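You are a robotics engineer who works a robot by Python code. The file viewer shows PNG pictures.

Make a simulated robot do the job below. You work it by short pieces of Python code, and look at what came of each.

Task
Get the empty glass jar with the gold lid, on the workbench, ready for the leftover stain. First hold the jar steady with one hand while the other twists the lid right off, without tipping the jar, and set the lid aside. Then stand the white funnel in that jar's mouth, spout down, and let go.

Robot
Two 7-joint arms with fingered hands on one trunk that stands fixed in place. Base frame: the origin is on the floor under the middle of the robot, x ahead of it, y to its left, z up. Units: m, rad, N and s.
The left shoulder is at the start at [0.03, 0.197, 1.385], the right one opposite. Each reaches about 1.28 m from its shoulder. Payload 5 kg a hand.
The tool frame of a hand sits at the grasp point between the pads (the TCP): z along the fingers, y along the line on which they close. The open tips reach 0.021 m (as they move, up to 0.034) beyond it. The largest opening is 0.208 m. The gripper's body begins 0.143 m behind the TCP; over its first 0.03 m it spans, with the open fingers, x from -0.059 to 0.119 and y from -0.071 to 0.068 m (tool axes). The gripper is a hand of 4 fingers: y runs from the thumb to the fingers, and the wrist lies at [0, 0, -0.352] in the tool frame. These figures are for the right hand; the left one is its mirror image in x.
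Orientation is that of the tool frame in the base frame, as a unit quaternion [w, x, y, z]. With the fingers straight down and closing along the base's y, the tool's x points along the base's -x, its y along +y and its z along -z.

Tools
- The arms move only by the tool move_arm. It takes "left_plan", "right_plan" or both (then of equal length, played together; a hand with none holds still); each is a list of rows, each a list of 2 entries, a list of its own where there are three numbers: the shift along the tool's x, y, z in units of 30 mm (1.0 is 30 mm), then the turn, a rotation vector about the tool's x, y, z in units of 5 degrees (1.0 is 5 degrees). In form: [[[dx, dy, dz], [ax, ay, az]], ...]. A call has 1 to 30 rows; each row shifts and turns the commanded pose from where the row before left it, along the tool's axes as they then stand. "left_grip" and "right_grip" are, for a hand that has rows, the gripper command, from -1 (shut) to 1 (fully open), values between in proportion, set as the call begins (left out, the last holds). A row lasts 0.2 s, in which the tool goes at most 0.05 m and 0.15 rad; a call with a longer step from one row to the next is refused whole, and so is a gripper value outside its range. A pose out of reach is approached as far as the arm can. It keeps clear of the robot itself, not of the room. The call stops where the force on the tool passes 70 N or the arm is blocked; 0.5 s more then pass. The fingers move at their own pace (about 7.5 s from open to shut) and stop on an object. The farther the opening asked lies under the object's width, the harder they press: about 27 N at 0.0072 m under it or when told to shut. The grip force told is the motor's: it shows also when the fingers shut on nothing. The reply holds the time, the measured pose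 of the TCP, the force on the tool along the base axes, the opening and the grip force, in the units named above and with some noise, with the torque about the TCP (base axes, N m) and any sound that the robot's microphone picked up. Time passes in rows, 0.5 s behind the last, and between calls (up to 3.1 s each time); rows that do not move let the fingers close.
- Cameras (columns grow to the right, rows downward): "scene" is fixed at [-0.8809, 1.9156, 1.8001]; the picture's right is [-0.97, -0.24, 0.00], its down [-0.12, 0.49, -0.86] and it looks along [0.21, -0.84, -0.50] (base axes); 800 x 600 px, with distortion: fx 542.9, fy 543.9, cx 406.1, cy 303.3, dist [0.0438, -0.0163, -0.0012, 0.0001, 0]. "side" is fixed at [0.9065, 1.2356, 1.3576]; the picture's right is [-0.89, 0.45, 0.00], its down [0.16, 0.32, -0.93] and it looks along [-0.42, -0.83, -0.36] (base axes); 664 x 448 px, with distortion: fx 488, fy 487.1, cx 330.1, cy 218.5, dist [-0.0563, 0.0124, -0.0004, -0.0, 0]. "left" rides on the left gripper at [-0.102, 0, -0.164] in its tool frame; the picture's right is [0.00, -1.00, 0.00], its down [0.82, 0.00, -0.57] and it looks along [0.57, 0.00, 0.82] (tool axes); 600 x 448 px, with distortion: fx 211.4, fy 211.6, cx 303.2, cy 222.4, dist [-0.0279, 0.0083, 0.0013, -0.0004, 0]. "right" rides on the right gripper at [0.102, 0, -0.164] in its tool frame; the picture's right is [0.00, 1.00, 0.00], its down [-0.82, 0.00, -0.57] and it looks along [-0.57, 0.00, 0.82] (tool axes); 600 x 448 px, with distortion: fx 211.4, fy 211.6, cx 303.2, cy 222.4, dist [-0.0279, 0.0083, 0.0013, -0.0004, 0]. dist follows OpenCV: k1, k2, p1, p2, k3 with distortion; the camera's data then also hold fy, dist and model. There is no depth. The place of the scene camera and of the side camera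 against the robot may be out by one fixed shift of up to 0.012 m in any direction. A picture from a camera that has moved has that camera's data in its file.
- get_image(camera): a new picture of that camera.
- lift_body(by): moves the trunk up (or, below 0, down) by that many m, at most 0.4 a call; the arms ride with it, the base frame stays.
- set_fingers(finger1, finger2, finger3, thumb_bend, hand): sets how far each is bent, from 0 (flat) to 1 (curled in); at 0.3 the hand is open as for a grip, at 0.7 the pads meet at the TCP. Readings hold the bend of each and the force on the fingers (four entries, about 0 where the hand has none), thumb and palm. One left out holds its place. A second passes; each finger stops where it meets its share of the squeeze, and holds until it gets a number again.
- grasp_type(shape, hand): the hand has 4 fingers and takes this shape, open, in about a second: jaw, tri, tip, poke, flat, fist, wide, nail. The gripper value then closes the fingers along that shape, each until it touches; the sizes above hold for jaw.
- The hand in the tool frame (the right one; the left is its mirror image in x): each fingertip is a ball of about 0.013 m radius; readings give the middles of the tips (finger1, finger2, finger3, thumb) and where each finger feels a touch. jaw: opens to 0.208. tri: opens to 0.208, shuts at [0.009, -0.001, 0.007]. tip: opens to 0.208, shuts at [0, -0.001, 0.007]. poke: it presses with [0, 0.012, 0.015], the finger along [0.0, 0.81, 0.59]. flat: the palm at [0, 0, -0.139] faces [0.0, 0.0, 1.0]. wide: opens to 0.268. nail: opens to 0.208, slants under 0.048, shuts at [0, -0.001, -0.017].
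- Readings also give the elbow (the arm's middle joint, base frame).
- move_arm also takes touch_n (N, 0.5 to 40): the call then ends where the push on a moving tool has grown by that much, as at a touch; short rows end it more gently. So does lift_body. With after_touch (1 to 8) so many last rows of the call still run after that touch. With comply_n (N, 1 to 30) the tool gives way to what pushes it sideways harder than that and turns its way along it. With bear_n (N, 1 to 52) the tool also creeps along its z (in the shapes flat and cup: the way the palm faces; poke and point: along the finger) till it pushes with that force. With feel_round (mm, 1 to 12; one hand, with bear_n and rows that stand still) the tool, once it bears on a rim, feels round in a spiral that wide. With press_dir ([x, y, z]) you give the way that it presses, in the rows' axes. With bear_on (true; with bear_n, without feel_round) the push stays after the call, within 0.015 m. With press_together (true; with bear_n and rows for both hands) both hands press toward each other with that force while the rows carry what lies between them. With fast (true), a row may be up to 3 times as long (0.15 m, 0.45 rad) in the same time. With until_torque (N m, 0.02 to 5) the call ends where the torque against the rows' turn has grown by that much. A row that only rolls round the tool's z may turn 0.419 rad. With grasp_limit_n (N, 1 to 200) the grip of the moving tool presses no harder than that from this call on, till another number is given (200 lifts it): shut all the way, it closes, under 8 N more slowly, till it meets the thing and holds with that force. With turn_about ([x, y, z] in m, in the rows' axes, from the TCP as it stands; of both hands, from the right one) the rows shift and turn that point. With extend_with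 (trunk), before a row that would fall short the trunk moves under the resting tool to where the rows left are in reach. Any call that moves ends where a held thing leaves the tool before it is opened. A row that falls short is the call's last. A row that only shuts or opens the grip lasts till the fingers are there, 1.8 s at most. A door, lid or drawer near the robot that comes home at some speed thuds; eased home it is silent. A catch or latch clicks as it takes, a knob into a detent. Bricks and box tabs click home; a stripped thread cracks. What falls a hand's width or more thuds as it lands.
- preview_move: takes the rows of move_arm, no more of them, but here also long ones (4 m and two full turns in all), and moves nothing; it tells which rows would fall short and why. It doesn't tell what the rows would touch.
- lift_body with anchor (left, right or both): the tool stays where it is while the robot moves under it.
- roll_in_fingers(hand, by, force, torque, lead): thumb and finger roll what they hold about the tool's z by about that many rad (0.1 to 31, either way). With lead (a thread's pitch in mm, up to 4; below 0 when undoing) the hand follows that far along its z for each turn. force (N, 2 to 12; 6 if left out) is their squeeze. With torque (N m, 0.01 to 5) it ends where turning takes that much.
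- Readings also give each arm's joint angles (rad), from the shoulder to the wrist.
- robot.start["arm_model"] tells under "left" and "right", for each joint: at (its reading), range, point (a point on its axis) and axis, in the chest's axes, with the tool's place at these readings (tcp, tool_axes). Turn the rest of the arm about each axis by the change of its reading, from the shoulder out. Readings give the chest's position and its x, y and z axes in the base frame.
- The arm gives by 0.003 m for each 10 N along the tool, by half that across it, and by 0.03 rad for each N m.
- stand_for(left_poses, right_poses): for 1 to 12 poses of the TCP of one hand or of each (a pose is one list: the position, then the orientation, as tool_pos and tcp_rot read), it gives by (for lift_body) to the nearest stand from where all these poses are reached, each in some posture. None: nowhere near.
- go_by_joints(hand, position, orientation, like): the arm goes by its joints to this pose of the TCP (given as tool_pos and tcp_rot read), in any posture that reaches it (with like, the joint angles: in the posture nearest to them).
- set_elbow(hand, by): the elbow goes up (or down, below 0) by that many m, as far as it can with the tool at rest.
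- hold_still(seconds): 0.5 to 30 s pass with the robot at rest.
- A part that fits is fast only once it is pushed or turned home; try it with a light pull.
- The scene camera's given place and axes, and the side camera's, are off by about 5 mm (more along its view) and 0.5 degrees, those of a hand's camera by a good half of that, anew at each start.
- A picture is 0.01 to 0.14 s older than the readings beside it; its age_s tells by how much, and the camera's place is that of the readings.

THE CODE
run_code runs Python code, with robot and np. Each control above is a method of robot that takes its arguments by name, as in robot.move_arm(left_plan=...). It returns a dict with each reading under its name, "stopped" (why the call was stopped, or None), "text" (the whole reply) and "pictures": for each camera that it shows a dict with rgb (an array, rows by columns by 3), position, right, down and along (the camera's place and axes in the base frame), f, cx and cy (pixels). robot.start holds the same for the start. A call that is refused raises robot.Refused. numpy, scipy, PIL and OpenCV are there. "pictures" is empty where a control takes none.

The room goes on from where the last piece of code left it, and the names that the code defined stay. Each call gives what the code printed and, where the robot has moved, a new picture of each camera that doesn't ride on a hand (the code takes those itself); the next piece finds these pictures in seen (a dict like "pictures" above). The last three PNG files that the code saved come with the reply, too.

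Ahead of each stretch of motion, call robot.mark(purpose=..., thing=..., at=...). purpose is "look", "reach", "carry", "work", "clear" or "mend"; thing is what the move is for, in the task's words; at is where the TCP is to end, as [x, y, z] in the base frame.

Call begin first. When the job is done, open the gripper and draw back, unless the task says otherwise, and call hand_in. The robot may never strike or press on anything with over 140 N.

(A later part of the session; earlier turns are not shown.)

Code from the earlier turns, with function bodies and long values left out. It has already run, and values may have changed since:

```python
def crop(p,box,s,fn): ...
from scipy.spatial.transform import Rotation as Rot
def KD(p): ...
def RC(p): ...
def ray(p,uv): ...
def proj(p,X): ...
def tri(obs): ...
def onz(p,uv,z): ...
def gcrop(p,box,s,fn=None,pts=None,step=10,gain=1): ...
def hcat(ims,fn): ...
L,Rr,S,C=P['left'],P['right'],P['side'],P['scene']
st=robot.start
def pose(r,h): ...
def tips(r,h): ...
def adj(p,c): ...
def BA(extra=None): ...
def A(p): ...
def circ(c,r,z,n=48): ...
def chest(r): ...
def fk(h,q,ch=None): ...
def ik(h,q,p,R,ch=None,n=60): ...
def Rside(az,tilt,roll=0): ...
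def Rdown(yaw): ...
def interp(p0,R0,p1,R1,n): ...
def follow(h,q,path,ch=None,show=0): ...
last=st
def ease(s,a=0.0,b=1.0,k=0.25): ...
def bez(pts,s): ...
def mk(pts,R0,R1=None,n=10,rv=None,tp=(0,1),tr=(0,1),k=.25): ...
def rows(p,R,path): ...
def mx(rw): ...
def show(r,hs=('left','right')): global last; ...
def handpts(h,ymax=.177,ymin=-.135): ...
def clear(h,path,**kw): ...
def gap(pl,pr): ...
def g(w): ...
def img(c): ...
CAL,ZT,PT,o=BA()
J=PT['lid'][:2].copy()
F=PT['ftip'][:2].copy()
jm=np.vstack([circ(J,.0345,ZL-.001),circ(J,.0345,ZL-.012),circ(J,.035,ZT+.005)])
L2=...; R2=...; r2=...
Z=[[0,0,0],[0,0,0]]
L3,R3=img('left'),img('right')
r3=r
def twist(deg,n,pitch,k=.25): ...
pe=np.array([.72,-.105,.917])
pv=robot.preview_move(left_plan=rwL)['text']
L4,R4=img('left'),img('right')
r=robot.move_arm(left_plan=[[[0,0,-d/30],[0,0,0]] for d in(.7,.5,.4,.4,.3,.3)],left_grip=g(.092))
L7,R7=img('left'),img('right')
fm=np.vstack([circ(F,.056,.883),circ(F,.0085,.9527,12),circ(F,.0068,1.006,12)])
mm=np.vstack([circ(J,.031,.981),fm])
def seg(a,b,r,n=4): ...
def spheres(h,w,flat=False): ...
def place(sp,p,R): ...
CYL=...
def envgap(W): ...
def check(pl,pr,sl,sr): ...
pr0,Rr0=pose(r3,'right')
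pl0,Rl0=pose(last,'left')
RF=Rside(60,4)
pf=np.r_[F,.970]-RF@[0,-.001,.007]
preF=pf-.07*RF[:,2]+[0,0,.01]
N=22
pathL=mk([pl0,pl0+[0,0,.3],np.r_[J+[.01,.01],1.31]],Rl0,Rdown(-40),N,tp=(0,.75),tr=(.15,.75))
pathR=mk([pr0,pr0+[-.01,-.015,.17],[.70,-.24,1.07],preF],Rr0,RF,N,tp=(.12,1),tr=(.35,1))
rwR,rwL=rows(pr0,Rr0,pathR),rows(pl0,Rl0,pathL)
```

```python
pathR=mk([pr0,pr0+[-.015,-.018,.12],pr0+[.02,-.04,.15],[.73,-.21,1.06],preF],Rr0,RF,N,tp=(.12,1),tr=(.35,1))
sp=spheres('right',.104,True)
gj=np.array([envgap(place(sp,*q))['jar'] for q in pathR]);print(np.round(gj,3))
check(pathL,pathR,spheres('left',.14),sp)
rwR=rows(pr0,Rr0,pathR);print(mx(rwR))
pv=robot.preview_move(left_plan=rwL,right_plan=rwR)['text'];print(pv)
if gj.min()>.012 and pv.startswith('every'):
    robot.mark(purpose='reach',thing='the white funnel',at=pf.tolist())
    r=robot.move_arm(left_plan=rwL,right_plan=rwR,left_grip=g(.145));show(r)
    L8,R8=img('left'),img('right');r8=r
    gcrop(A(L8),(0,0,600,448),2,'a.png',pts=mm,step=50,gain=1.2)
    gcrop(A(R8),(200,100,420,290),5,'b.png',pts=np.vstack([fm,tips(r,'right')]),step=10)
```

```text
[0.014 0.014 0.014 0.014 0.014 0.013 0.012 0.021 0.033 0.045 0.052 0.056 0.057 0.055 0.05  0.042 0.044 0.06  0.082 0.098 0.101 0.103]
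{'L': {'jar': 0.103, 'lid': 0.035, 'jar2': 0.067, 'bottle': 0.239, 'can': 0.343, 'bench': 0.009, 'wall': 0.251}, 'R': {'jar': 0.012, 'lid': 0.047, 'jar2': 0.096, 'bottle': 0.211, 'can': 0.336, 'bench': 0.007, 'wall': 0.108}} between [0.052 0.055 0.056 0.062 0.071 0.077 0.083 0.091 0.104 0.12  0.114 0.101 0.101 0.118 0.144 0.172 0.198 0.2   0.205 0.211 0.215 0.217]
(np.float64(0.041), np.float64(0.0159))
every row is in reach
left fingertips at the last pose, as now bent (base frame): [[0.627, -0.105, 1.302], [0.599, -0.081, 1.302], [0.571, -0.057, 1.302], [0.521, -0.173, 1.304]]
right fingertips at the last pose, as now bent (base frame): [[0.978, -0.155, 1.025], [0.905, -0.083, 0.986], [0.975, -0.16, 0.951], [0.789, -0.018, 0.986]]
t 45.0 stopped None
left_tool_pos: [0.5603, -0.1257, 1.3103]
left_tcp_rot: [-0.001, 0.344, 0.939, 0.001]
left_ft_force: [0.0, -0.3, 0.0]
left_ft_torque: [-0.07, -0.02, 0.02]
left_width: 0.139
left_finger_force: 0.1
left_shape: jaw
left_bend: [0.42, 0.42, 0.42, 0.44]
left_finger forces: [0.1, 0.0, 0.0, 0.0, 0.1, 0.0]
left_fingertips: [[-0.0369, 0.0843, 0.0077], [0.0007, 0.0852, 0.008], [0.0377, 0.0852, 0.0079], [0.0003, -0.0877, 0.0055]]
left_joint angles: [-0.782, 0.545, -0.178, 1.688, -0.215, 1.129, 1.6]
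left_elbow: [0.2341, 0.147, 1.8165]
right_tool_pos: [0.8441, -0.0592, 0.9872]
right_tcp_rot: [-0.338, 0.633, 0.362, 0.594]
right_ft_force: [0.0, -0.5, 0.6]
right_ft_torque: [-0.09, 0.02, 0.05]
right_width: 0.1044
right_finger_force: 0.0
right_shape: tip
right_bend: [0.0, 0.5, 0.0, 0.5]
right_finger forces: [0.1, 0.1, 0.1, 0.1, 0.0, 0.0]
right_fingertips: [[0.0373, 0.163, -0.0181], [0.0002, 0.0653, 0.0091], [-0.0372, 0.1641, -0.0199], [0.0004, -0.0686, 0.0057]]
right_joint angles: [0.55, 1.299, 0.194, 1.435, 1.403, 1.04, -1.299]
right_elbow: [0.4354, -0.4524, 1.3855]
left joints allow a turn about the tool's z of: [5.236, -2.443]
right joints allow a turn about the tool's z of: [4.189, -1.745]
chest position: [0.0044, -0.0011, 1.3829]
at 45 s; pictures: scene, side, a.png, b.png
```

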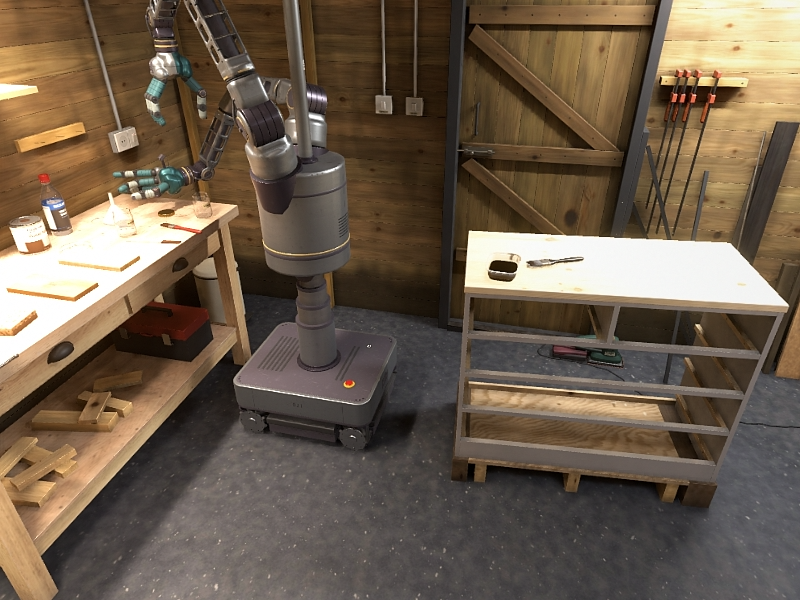

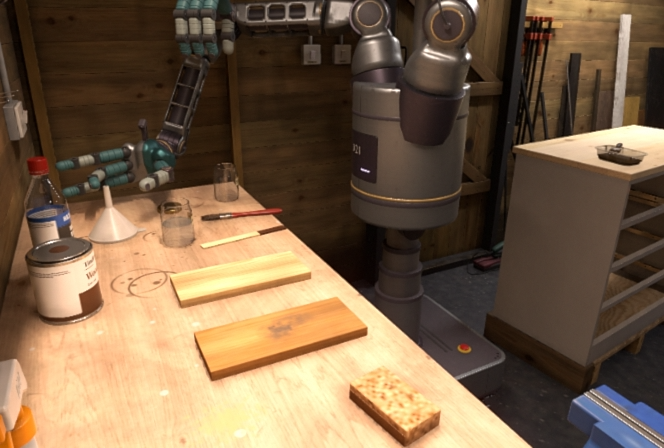

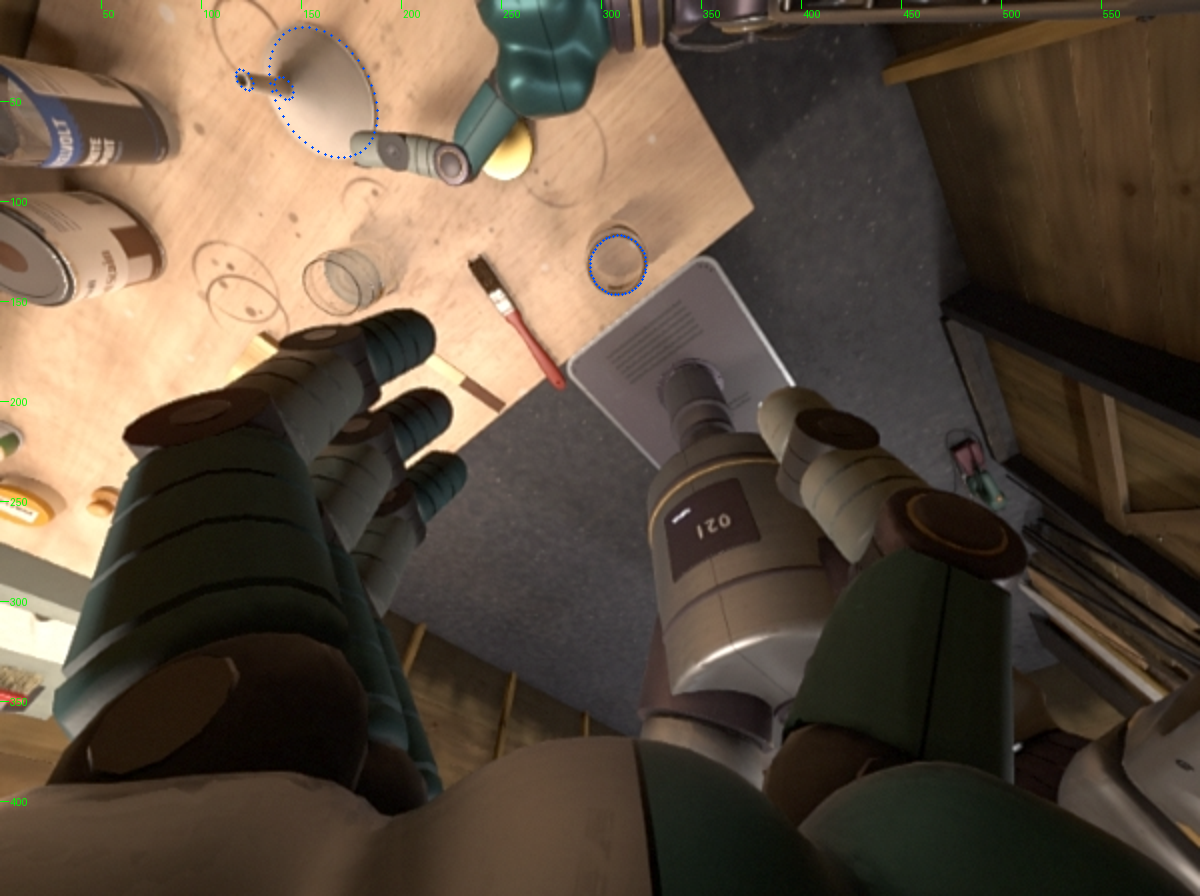

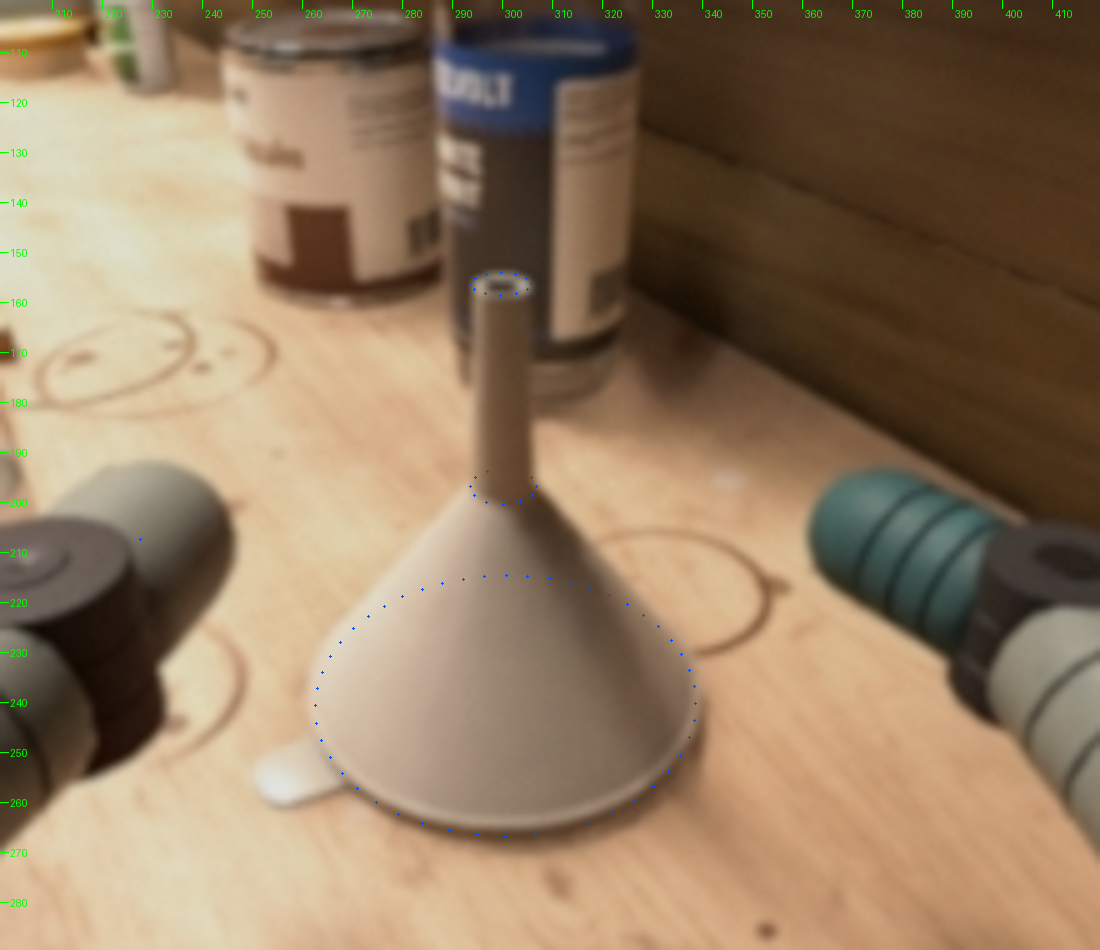

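```python
for p,h,rr in((Rr,'right',st),(R2,'right',r2),(R3,'right',r3),(R8,'right',r8),(L,'left',st),(L2,'left',r2),(L3,'left',r3),(L8,'left',r8)):
    pp,RR=pose(rr,h);print(h,RR.T@(p['position']-pp),RR.T@(A(p)['position']-pp), (RC(A(p))@RR)[2])
# camera offset in the tool frame from the fingertip balls seen in the picture
pp,RR=pose(r8,'right');tp=np.array(r8['right_fingertips'])
def outline(c,rad,p,n=24):
    d=c-p['position'];D=np.linalg.norm(d);d=d/D;a=np.cross(d,[0,0,1.]);a/=np.linalg.norm(a);b=np.cross(d,a);t=np.linspace(0,2*np.pi,n,endpoint=False)
    return c+rad*(np.outer(np.cos(t),a)+np.outer(np.sin(t),b))
Tt=tips(r8,'right')
gcrop(A(R8),(205,140,400,240),7,'a.png',pts=np.vstack([fm,outline(Tt[1],.013,A(R8)),outline(Tt[3],.015,A(R8))]))
print('spout in tool',RR.T@(np.r_[F,.97]-pp))
print(tri([(A(R8),(299.7,156.6)),(A(S),(105.5,185.7)),(A(L8),(121,39)),(A(Rr),(409.8,286.4))]))
hcat([gcrop(A(L8),(105,5,200,90),8,pts=fm),gcrop(A(L8),(285,105,335,155),10,pts=mm)],'b.png')
```

```text
right [ 0.1028  0.0016 -0.1638] [ 0.1001  0.0004 -0.16  ] [-0.5725 -0.0033  0.8199]
right [ 0.1013 -0.0006 -0.165 ] [ 0.0986 -0.0019 -0.1613] [-0.5704 -0.0004  0.8214]
right [ 0.1006  0.0006 -0.164 ] [ 0.0979 -0.0006 -0.1602] [-0.5695 -0.0034  0.822 ]
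right [ 0.1012  0.0023 -0.1631] [ 0.0984  0.001  -0.1593] [-0.5714 -0.0042  0.8206]
left [-0.0995 -0.0012 -0.1635] [-0.0976 -0.0023 -0.1663] [ 0.5663 -0.003   0.8242]
left [-0.1013 -0.0003 -0.1636] [-0.0995 -0.0014 -0.1665] [ 0.5674 -0.0033  0.8234]
left [-0.1028  0.0011 -0.1646] [-0.101  -0.     -0.1674] [ 0.5676 -0.0009  0.8233]
left [-0.1028 -0.0005 -0.1642] [-0.101  -0.0015 -0.167 ] [ 0.5673 -0.0029  0.8235]
spout in tool [-0.012  -0.0039  0.0804]
(array([0.8816, 0.0109, 1.0063]), [array([ 0.4, -0.6]), array([-0.2, -0. ]), array([0.6, 0.2]), array([ 0.1, -0.1])])
at 45 s; pictures: a.png, b.png
```

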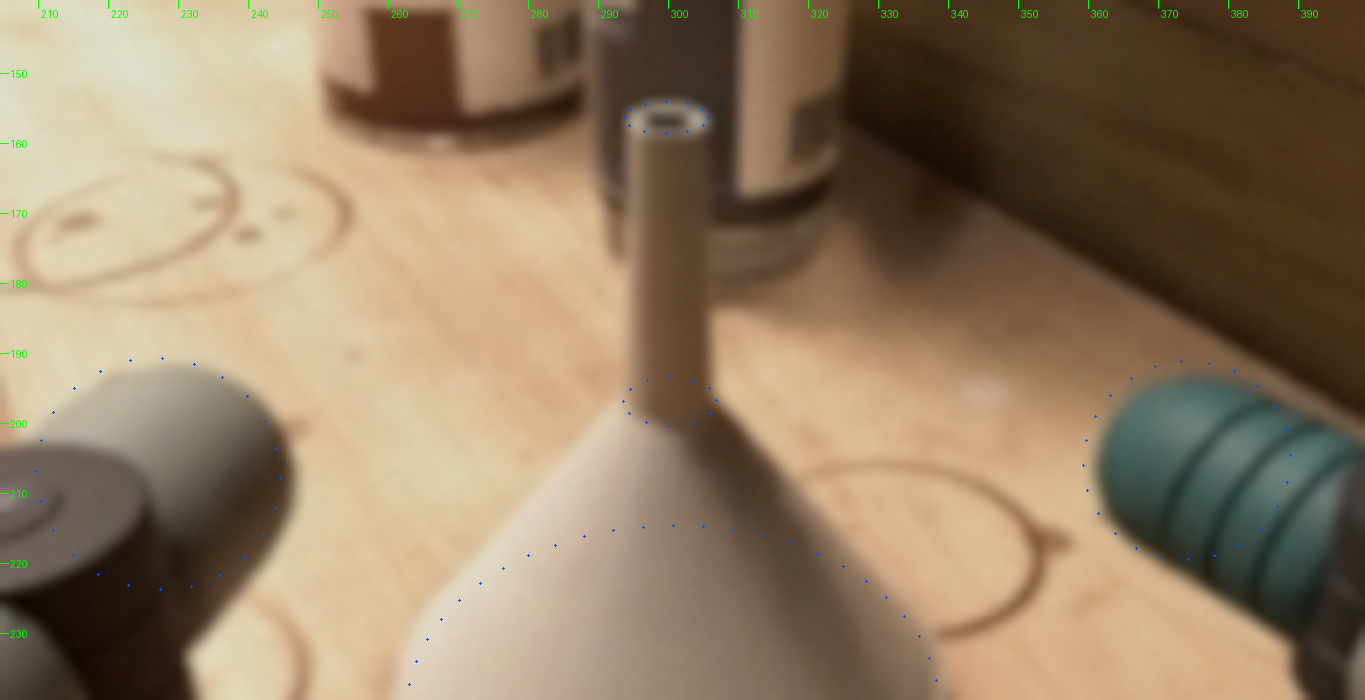

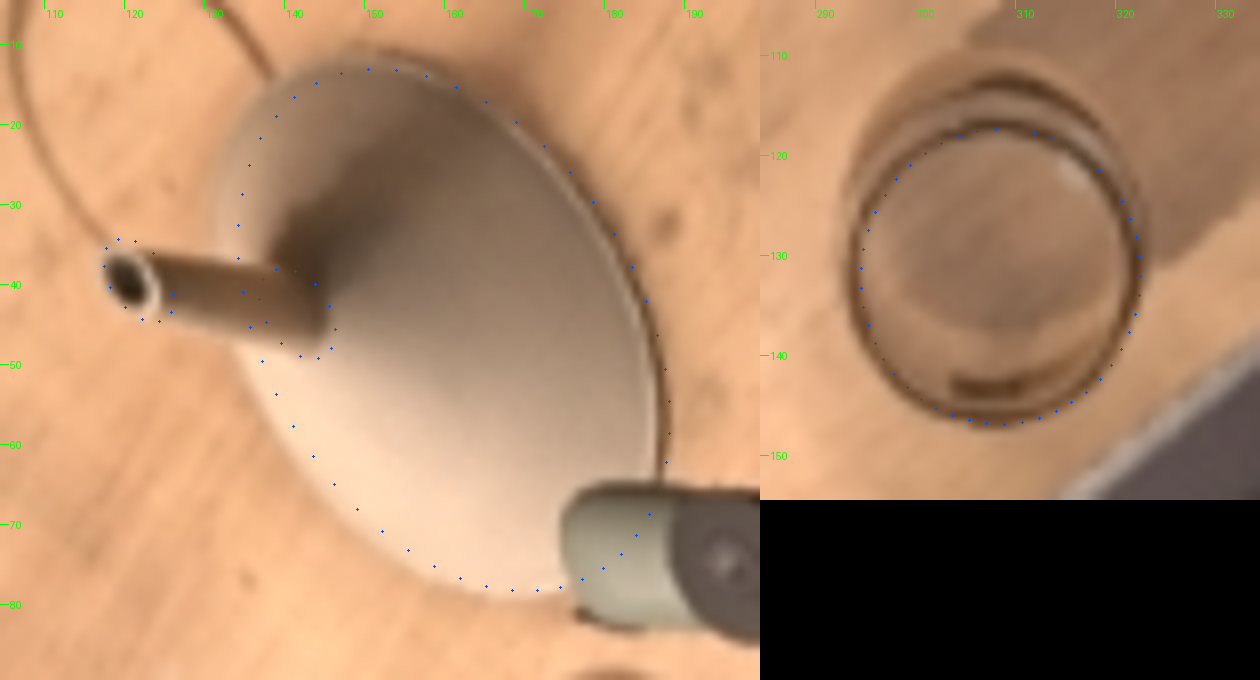

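```python
pr0,Rr0=pose(last,'right');N=11
pe=pr0+Rr0@[-.014,-.005,.074]
pathR=mk([pr0,pe-.03*Rr0[:,2],pe],Rr0,None,N)
robot.mark(purpose='reach',thing='the white funnel',at=pe.tolist())
r=robot.move_arm(right_plan=rows(pr0,Rr0,pathR),right_grip=g(.036));show(r,['right'])
L9,R9,S9=img('left'),img('right'),img('side');r9=r
Tt=tips(r9,'right');pp,RR=pose(r9,'right');print('spout in tool',RR.T@(np.r_[F,.968]-pp), RR.T@(A(R9)['position']-pp))
gcrop(A(R9),(225,140,385,300),6,'a.png',pts=np.vstack([fm,outline(Tt[1],.013,A(R9)),outline(Tt[3],.015,A(R9)),[np.r_[F,.968]]]))
hcat([gcrop(A(L9),(100,0,200,90),8,pts=np.vstack([fm,Tt])),gcrop(A(S9),(75,165,145,250),8,pts=np.vstack([fm,Tt]))],'b.png')
```

```text
t 47.8 stopped None
right_tool_pos: [0.8752, 0.0085, 0.9665]
right_tcp_rot: [-0.34, 0.632, 0.363, 0.594]
right_ft_force: [-0.1, 0.8, 0.5]
right_ft_torque: [0.0, 0.0, 0.0]
right_width: 0.0371
right_finger_force: 0.1
right_shape: tip
right_bend: [0.0, 0.63, 0.0, 0.63]
right_finger forces: [0.0, 0.1, 0.1, 0.1, 0.1, 0.0]
right_fingertips: [[0.0373, 0.164, -0.0202], [-0.0001, 0.031, 0.0085], [-0.0364, 0.1648, -0.0193], [-0.0002, -0.0338, 0.0052]]
right_joint angles: [0.478, 1.396, 0.232, 1.332, 1.435, 0.979, -1.295]
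right_elbow: [0.4593, -0.4093, 1.3529]
right joints allow a turn about the tool's z of: [4.189, -1.745]
chest position: [0.0047, -0.0007, 1.3829]
spout in tool [0.0018 0.0039 0.0052] [ 0.1004  0.0007 -0.1613]
at 48 s; pictures: scene, side, a.png, b.png
```

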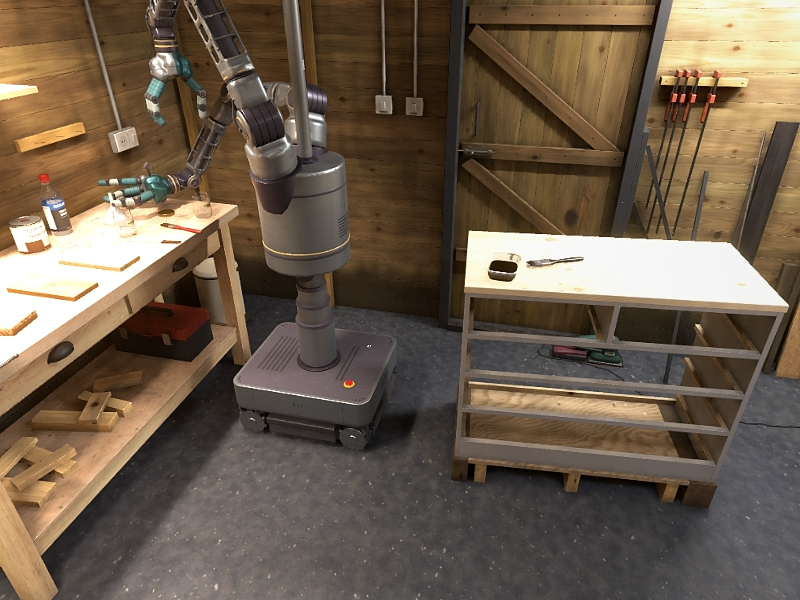

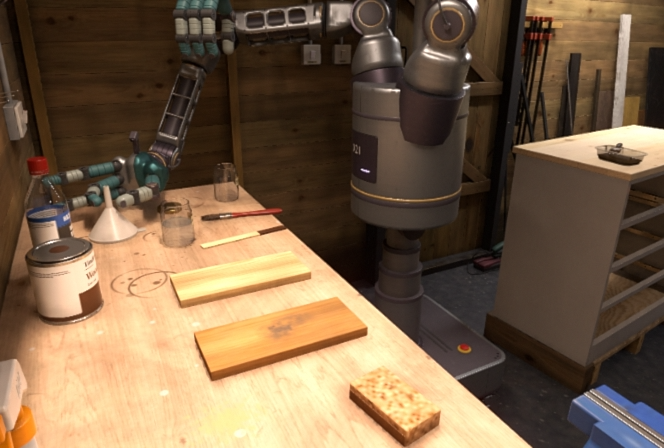

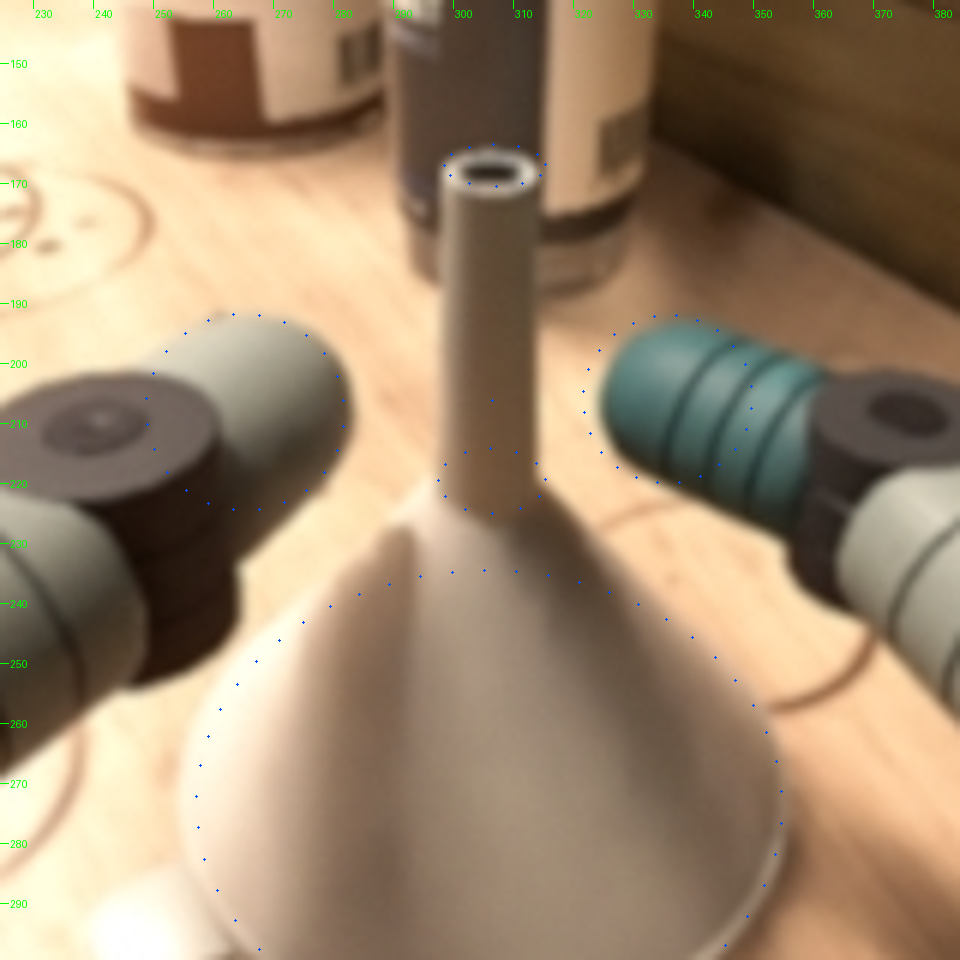

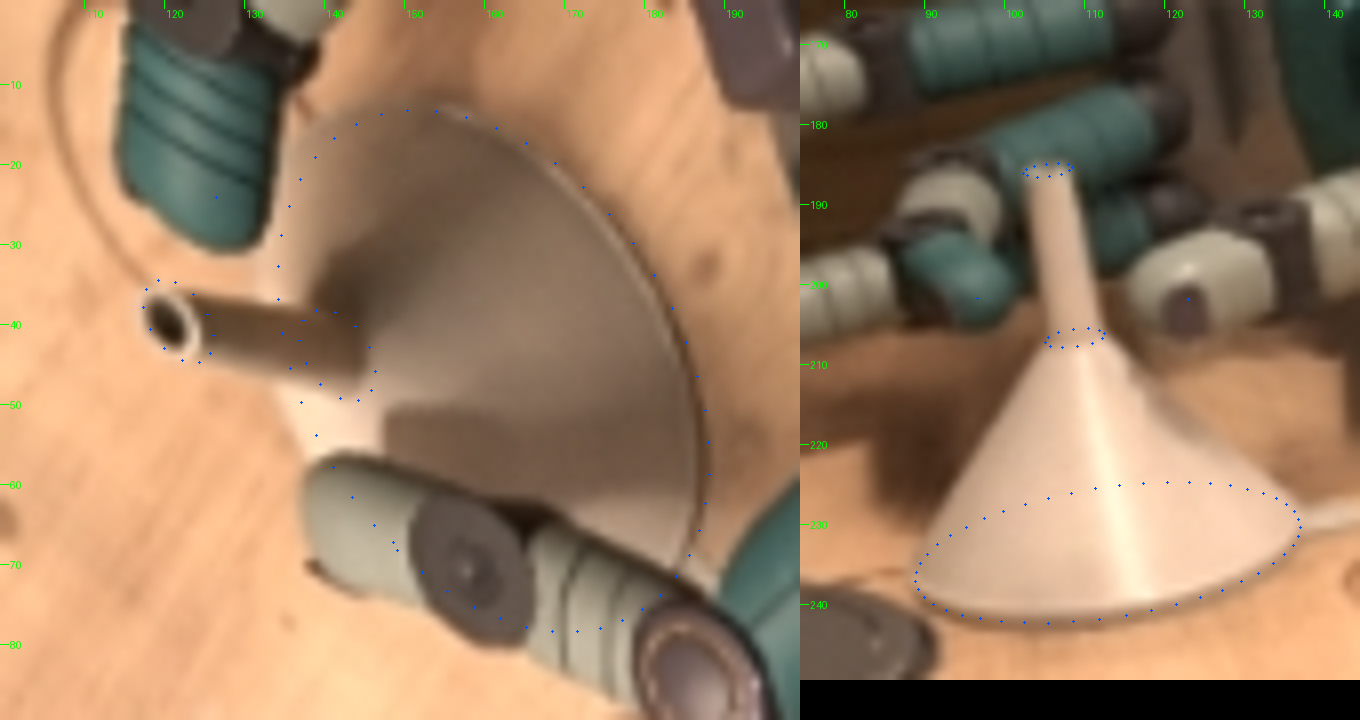

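```python
robot.mark(purpose='reach',thing='the white funnel',at=(pp+RR@[0,.0018,-.0008]).tolist())
r=robot.move_arm(right_plan=[[[0,.9/30,-.4/30],[0,0,0]]]*2+[Z]*3,right_grip=-1,grasp_limit_n=14);show(r,['right'])
L10,R10,S10=img('left'),img('right'),img('side');r10=r
hcat([gcrop(A(R10),(225,140,385,320),4,pts=fm),gcrop(A(L10),(100,0,200,90),8,pts=fm)],'b.png')
```

```text
t 50.3 stopped None
right_tool_pos: [0.8787, 0.0059, 0.9672]
right_tcp_rot: [-0.338, 0.634, 0.363, 0.594]
right_ft_force: [0.0, -0.8, 0.6]
right_mean force: [0.07, 0.18, 0.09]
right_ft_torque: [0.02, 0.01, 0.0]
right_width: 0.0147
right_finger_force: 14.0
right_shape: tip
right_bend: [0.25, 0.69, 0.24, 0.66]
right_finger forces: [0.0, 12.1, 0.1, 0.0, 12.1, 0.1]
right_fingertips: [[0.0371, 0.1248, 0.0058], [-0.0002, 0.0173, 0.0072], [-0.0369, 0.1263, 0.0046], [0.0001, -0.0234, 0.0052]]
right_touch: [-, [0.0001, 0.0066, 0.0063], -, [0.0001, -0.0109, 0.0075]]
right_joint angles: [0.48, 1.396, 0.23, 1.326, 1.433, 0.981, -1.288]
right_elbow: [0.4593, -0.4093, 1.3529]
right joints allow a turn about the tool's z of: [4.189, -1.745]
chest position: [0.0047, -0.0008, 1.3829]
at 50 s; pictures: scene, side, b.png
```

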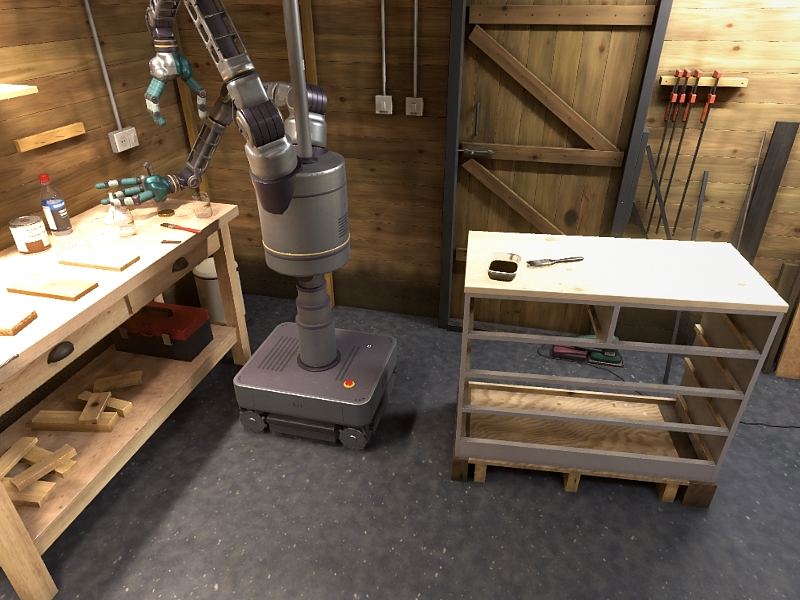

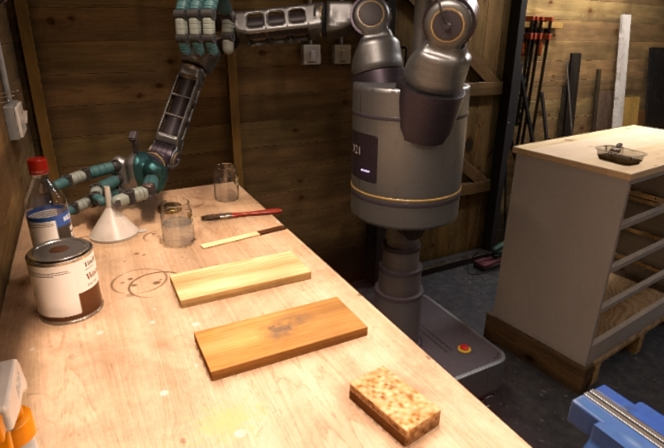

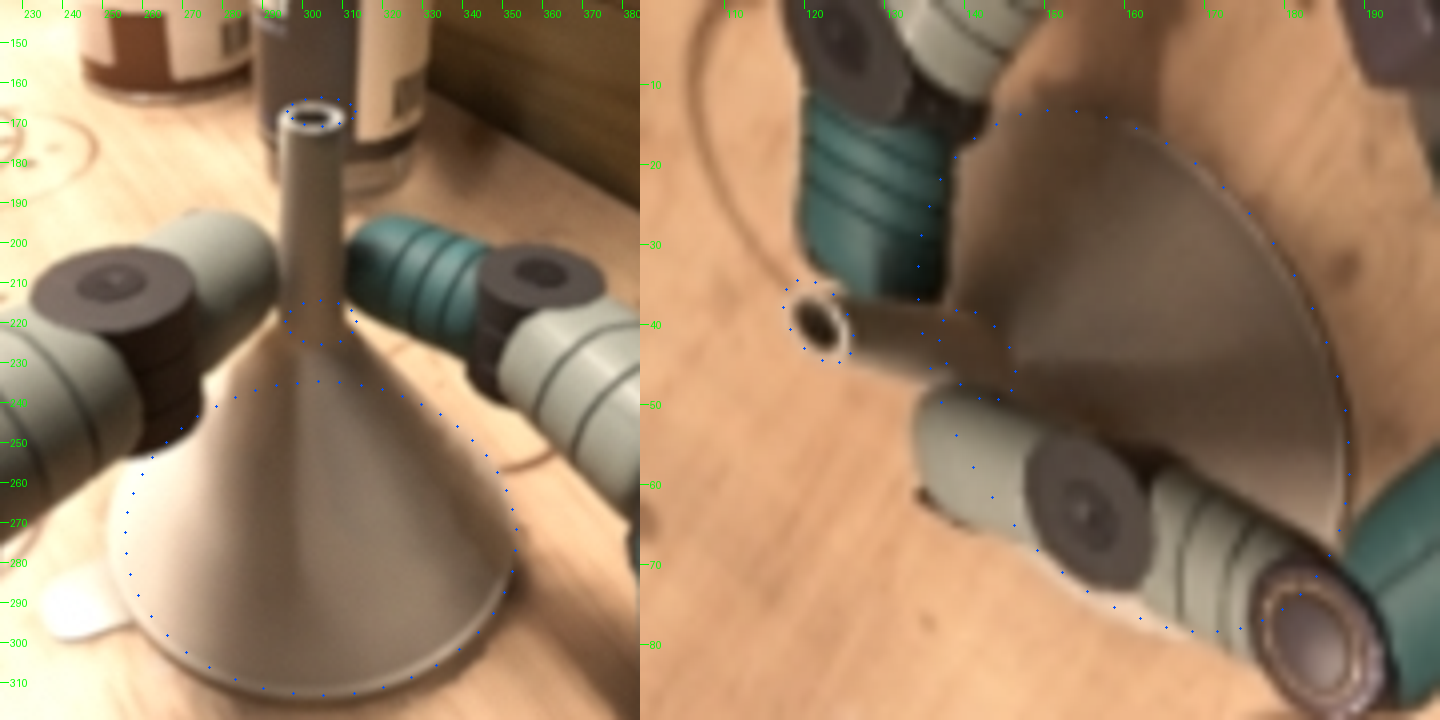

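```python
pg,Rg=pose(last,'right')
robot.mark(purpose='carry',thing='the white funnel',at=[float(J[0]),float(J[1]),1.045])
pathR=mk([pg,pg+[0,0,.07]],Rg,None,6)
r=robot.move_arm(right_plan=rows(pg,Rg,pathR));show(r,['right'])
R11=img('right');gcrop(A(R11),(225,140,385,320),4,'b.png')
FAX=Rg.T@[0,0,-1.];FP=np.array([0,-.002,.0068])   # funnel axis (toward its mouth) and pinch point, tool frame
fs=np.vstack([circ((0,0),.056,-.085,16),circ((0,0),.03,-.05,8),[[0,0,.035],[-.072,0,-.085]]])
fsp=np.c_[FP+fs@Rg,np.full(len(fs),.008)]
pr0,Rr0=pose(last,'right');pl0,Rl0=pose(last,'left')
hax=np.r_[Rg[:2,2],0];hax/=np.linalg.norm(hax)
def Rflip(s): return Rot.from_euler('z',-10*s,degrees=True).as_matrix()@Rot.from_rotvec(hax*np.pi*s).as_matrix()@Rr0
RH=Rflip(1);ph=np.r_[J,1.045]-RH@FP;N=30
ss=np.arange(1,N+1)/N
pathR=[(bez([pr0,pr0+[-.03,-.04,.13],[.72,-.12,1.16],ph+[.03,0,.11],ph],ease(s,k=.15)),Rflip(float(ease(s,.03,.9,k=.13)))) for s in ss]
sp=np.vstack([spheres('right',.015,True),fsp])
check([(pl0,Rl0)]*N,pathR,spheres('left',.14),sp)
print(np.round([envgap(place(sp,*q))['jar'] for q in pathR],3));print(np.round([envgap(place(sp,*q))['bench'] for q in pathR],3))
rwR=rows(pr0,Rr0,pathR);print(mx(rwR));print(robot.preview_move(right_plan=rwR)['text'])
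follow('right',last['right_joint angles'],pathR,chest(last),show=5)
```

```text
t 52.2 stopped None
right_tool_pos: [0.8783, 0.0068, 1.0357]
right_tcp_rot: [-0.339, 0.633, 0.363, 0.594]
right_ft_force: [-0.6, -0.2, -0.5]
right_ft_torque: [-0.05, -0.02, -0.04]
right_width: 0.0147
right_finger_force: 14.3
right_shape: tip
right_bend: [0.26, 0.69, 0.25, 0.66]
right_finger forces: [0.0, 12.0, 0.1, 0.0, 12.2, 0.0]
right_fingertips: [[0.0361, 0.1244, 0.0058], [-0.0002, 0.0173, 0.0072], [-0.0373, 0.1252, 0.0069], [0.0001, -0.0234, 0.0052]]
right_touch: [-, [-0.0004, 0.007, 0.0062], -, [-0.0005, -0.011, 0.0064]]
right_joint angles: [0.464, 1.265, 0.25, 1.452, 1.471, 0.948, -1.286]
right_elbow: [0.4542, -0.4216, 1.4154]
right joints allow a turn about the tool's z of: [4.189, -1.745]
chest position: [0.0053, -0.0008, 1.3849]
{'L': {'jar': 0.308, 'lid': 0.398, 'jar2': 0.357, 'bottle': 0.406, 'can': 0.557, 'bench': 0.408, 'wall': 0.427}, 'R': {'jar': -0.005, 'lid': 0.066, 'jar2': 0.059, 'bottle': 0.09, 'can': 0.226, 'bench': 0.035, 'wall': 0.075}} between [0.179 0.175 0.172 0.168 0.155 0.144 0.128 0.108 0.09  0.076 0.066 0.061 0.061 0.065 0.059 0.051 0.048 0.047 0.046 0.05  0.058 0.068 0.081 0.095
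 0.111 0.124 0.135 0.143 0.149 0.151]
[ 0.119  0.121  0.123  0.124  0.127  0.133  0.14   0.141  0.142  0.133  0.123  0.11   0.086  0.063  0.043  0.028  0.024  0.002 -0.005  0.     0.013
  0.032  0.052  0.068  0.061  0.048  0.036  0.027  0.022  0.02 ]
[0.065 0.071 0.078 0.087 0.098 0.096 0.091 0.086 0.082 0.079 0.078 0.079 0.082 0.087 0.083 0.082 0.083 0.086 0.091 0.098 0.106 0.108 0.093 0.079
 0.066 0.056 0.047 0.041 0.037 0.035]
(np.float64(0.0187), np.float64(0.1386))
every row is in reach
right fingertips at the last pose, as now bent (base frame): [[0.458, -0.053, 1.01], [0.539, -0.123, 1.047], [0.454, -0.056, 1.084], [0.567, -0.151, 1.047]]
   4 [ 0.48  1.17  0.24  1.55  1.48  0.97 -0.95] 0.0 [ 0.4408 -0.4384  1.4565]
   9 [ 0.55  1.02  0.23  1.75  1.49  1.04 -0.32] 0.0 [ 0.4018 -0.4757  1.5126]
   14 [0.66 0.94 0.2  1.96 1.5  1.13 0.22] 0.0 [ 0.3613 -0.5129  1.5353]
   19 [0.77 0.93 0.14 2.12 1.5  1.23 0.72] 0.0 [ 0.3307 -0.5469  1.5239]
   24 [0.86 1.03 0.08 2.2  1.49 1.3  1.17] 0.0 [ 0.3159 -0.5745  1.4725]
   29 [0.89 1.11 0.04 2.17 1.46 1.31 1.2 ] 0.0 [ 0.3154 -0.5823  1.4289]
at 52 s; pictures: scene, side, b.png
```

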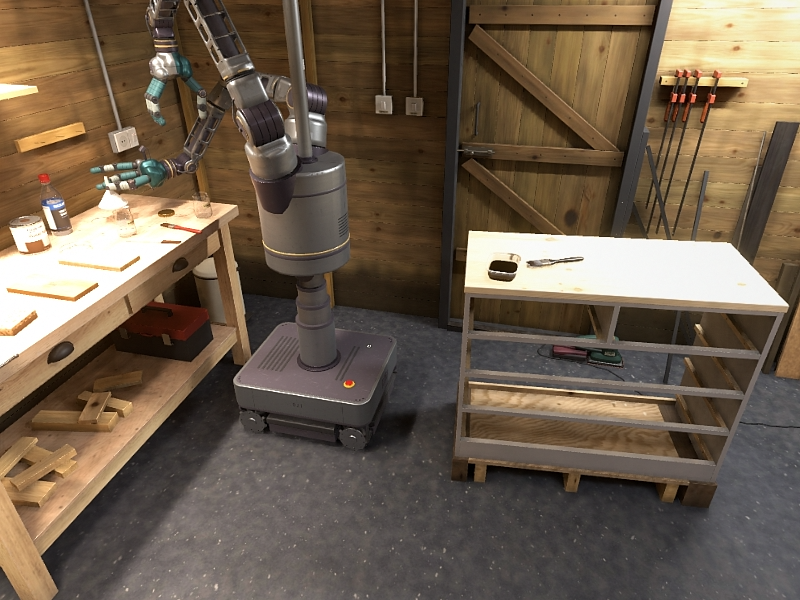

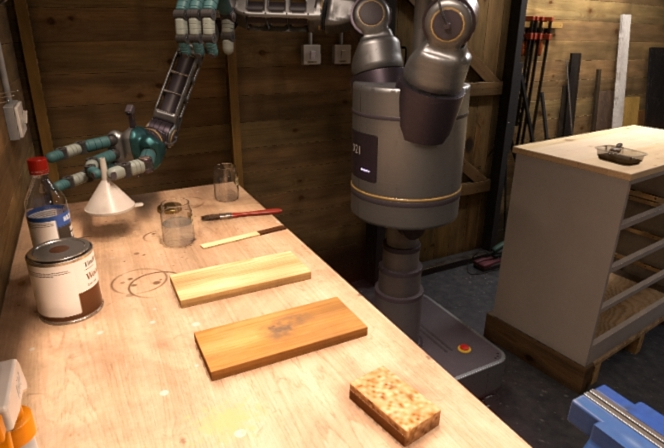

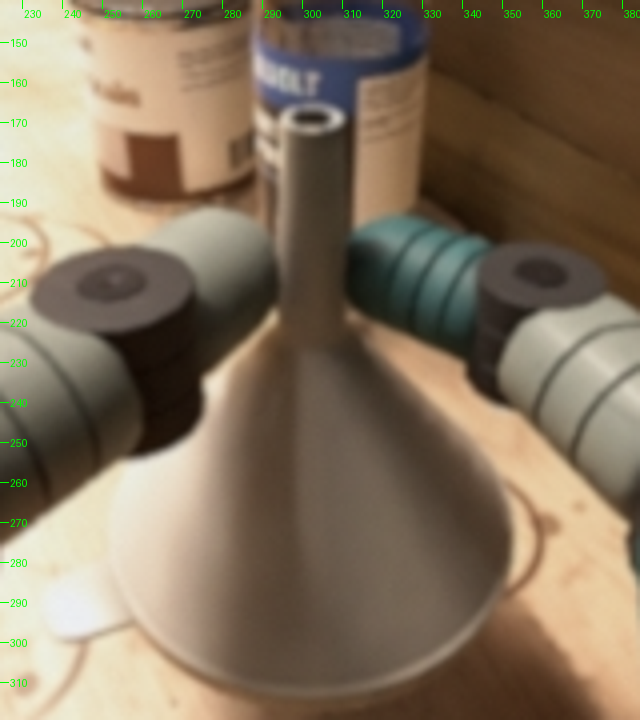

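```python
pathR=[(bez([pr0,pr0+[-.02,-.03,.10],[.82,-.06,1.15],[.74,-.13,1.14],ph+[.04,-.01,.10],ph],ease(s,k=.15)),Rflip(float(ease(s,0,.8,k=.1)))) for s in ss]
check([(pl0,Rl0)]*N,pathR,spheres('left',.14),sp)
gj=np.array([min(envgap(place(sp,*q)).values()) for q in pathR]);print(np.round(gj,3))
rwR=rows(pr0,Rr0,pathR);print(mx(rwR));pv=robot.preview_move(right_plan=rwR)['text'];print(pv)
if gj[:26].min()>.03 and pv.startswith('every'):
    robot.mark(purpose='carry',thing='the white funnel',at=ph.tolist())
    r=robot.move_arm(right_plan=rwR);show(r)
    L12,R12,S12,C12=img('left'),img('right'),img('side'),img('scene');r12=r
    def fmodel(c,ax=(0,0,1)):
        ax=np.array(ax,float);ax/=np.linalg.norm(ax);Q=Rot.align_vectors([ax],[[0,0,1]])[0].as_matrix()
        return c+np.vstack([circ((0,0),.057,0),circ((0,0),.008,-.0735,12),circ((0,0),.0068,-.127,12)])@Q.T
    pp,RR=pose(r,'right');fc=pp+RR@(FP+.088*FAX);print(fc,RR@FAX)
    m2=np.vstack([fmodel(fc,RR@FAX),circ(J,.031,.981)])
    hcat([gcrop(A(L12),(220,80,400,260),4,pts=m2,step=20),gcrop(A(R12),(220,100,390,330),4,pts=m2,step=20)],'a.png')
    hcat([gcrop(A(S12),(180,90,280,210),7,pts=m2,gain=1.4),gcrop(A(C12),(160,135,240,225),8,pts=m2)],'b.png')
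```

```text
{'L': {'jar': 0.308, 'lid': 0.398, 'jar2': 0.357, 'bottle': 0.406, 'can': 0.557, 'bench': 0.408, 'wall': 0.427}, 'R': {'jar': 0.02, 'lid': 0.061, 'jar2': 0.053, 'bottle': 0.09, 'can': 0.225, 'bench': 0.035, 'wall': 0.074}} between [0.181 0.183 0.181 0.171 0.163 0.152 0.136 0.123 0.115 0.109 0.107 0.107 0.095 0.08  0.068 0.061 0.06  0.063 0.068 0.074 0.079 0.081 0.086 0.095
 0.108 0.122 0.133 0.142 0.149 0.151]
[0.064 0.063 0.054 0.053 0.064 0.066 0.063 0.061 0.061 0.063 0.067 0.064 0.067 0.061 0.065 0.06  0.044 0.025 0.024 0.034 0.048 0.06  0.067 0.073
 0.063 0.05  0.038 0.028 0.022 0.02 ]
(np.float64(0.0203), np.float64(0.1457))
every row is in reach
right fingertips at the last pose, as now bent (base frame): [[0.457, -0.053, 1.01], [0.538, -0.123, 1.048], [0.453, -0.056, 1.084], [0.567, -0.151, 1.048]]
at 55 s; pictures: scene, side
```

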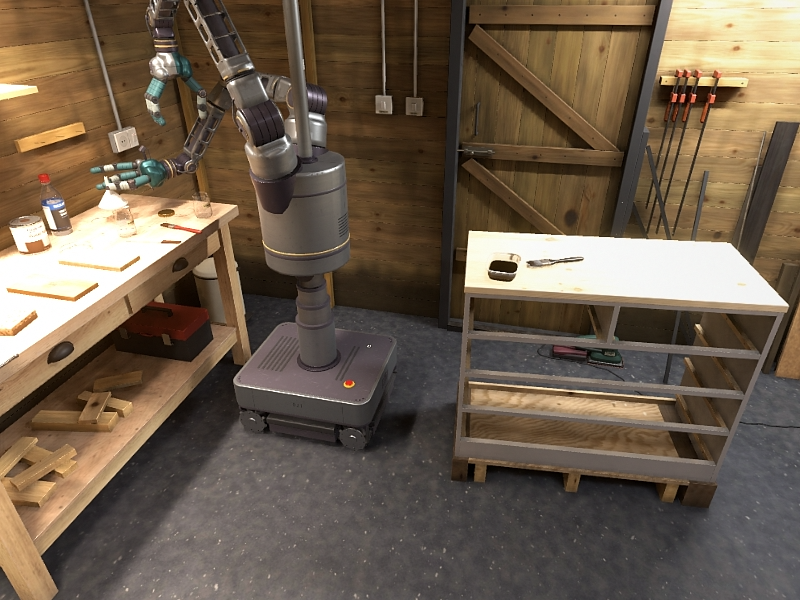

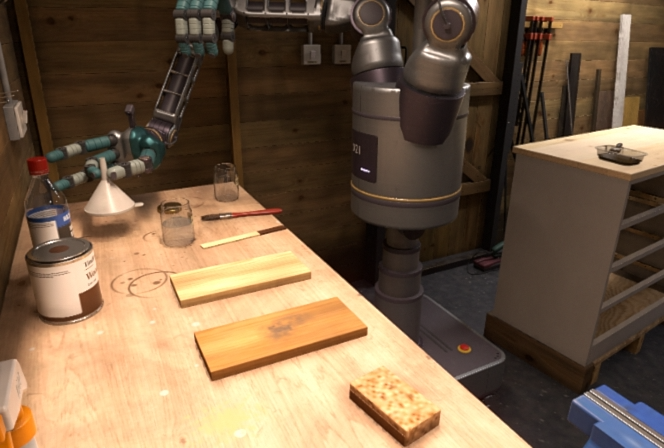

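```python
robot.mark(purpose='carry',thing='the white funnel',at=ph.tolist())
r=robot.move_arm(right_plan=rwR);show(r)
L12,R12,S12,C12=img('left'),img('right'),img('side'),img('scene');r12=r
def fmodel(c,ax=(0,0,1)):
    ax=np.array(ax,float);ax/=np.linalg.norm(ax);v=np.cross([0,0,1.],ax);Q=Rot.from_rotvec(v/max(np.linalg.norm(v),1e-9)*np.arccos(ax[2])).as_matrix()
    return c+np.vstack([circ((0,0),.057,0),circ((0,0),.008,-.0735,12),circ((0,0),.0068,-.127,12)])@Q.T
pp,RR=pose(r,'right');fc=pp+RR@(FP+.088*FAX);print(fc,RR@FAX)
m2=np.vstack([fmodel(fc,RR@FAX),circ(J,.031,.981)])
hcat([gcrop(A(L12),(220,80,400,260),4,pts=m2,step=20),gcrop(A(R12),(220,100,390,330),4,pts=m2,step=20)],'a.png')
hcat([gcrop(A(S12),(180,90,280,210),7,pts=m2,gain=1.4),gcrop(A(C12),(160,135,240,225),8,pts=m2)],'b.png')
```

```text
t 60.9 stopped None
left_tool_pos: [0.5603, -0.1259, 1.3102]
left_tcp_rot: [-0.001, 0.344, 0.939, 0.001]
left_ft_force: [-0.7, 0.7, -0.2]
left_ft_torque: [0.02, 0.03, 0.0]
left_width: 0.139
left_finger_force: 0.0
left_shape: jaw
left_bend: [0.42, 0.42, 0.42, 0.44]
left_finger forces: [0.1, 0.0, 0.0, 0.0, 0.1, 0.1]
left_fingertips: [[-0.0369, 0.0843, 0.0077], [0.0007, 0.0852, 0.008], [0.0377, 0.0852, 0.0079], [0.0003, -0.0877, 0.0055]]
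left_joint angles: [-0.78, 0.546, -0.178, 1.686, -0.215, 1.131, 1.599]
left_elbow: [0.2366, 0.1442, 1.8138]
right_tool_pos: [0.5458, -0.1388, 1.0459]
right_tcp_rot: [0.663, -0.288, 0.62, 0.305]
right_ft_force: [-0.7, -0.1, -0.3]
right_ft_torque: [-0.03, -0.01, 0.0]
right_width: 0.0152
right_finger_force: 13.8
right_shape: tip
right_bend: [0.26, 0.69, 0.26, 0.66]
right_finger forces: [0.0, 12.2, 0.0, 0.0, 12.4, 0.0]
right_fingertips: [[0.0361, 0.1244, 0.0058], [-0.0002, 0.0173, 0.0072], [-0.0372, 0.1238, 0.0062], [0.0001, -0.0234, 0.0052]]
right_touch: [-, [0.0001, 0.0068, 0.0055], -, [0.0003, -0.0102, 0.0074]]
right_joint angles: [0.908, 1.101, 0.066, 2.18, 1.449, 1.292, 1.201]
right_elbow: [0.3075, -0.5868, 1.4296]
right joints allow a turn about the tool's z of: [1.745, -6.109]
chest position: [0.0043, -0.002, 1.3835]
[ 0.5517 -0.1348  1.1344] [0.0001 0.0017 1.    ]
at 61 s; pictures: scene, side, a.png, b.png
```

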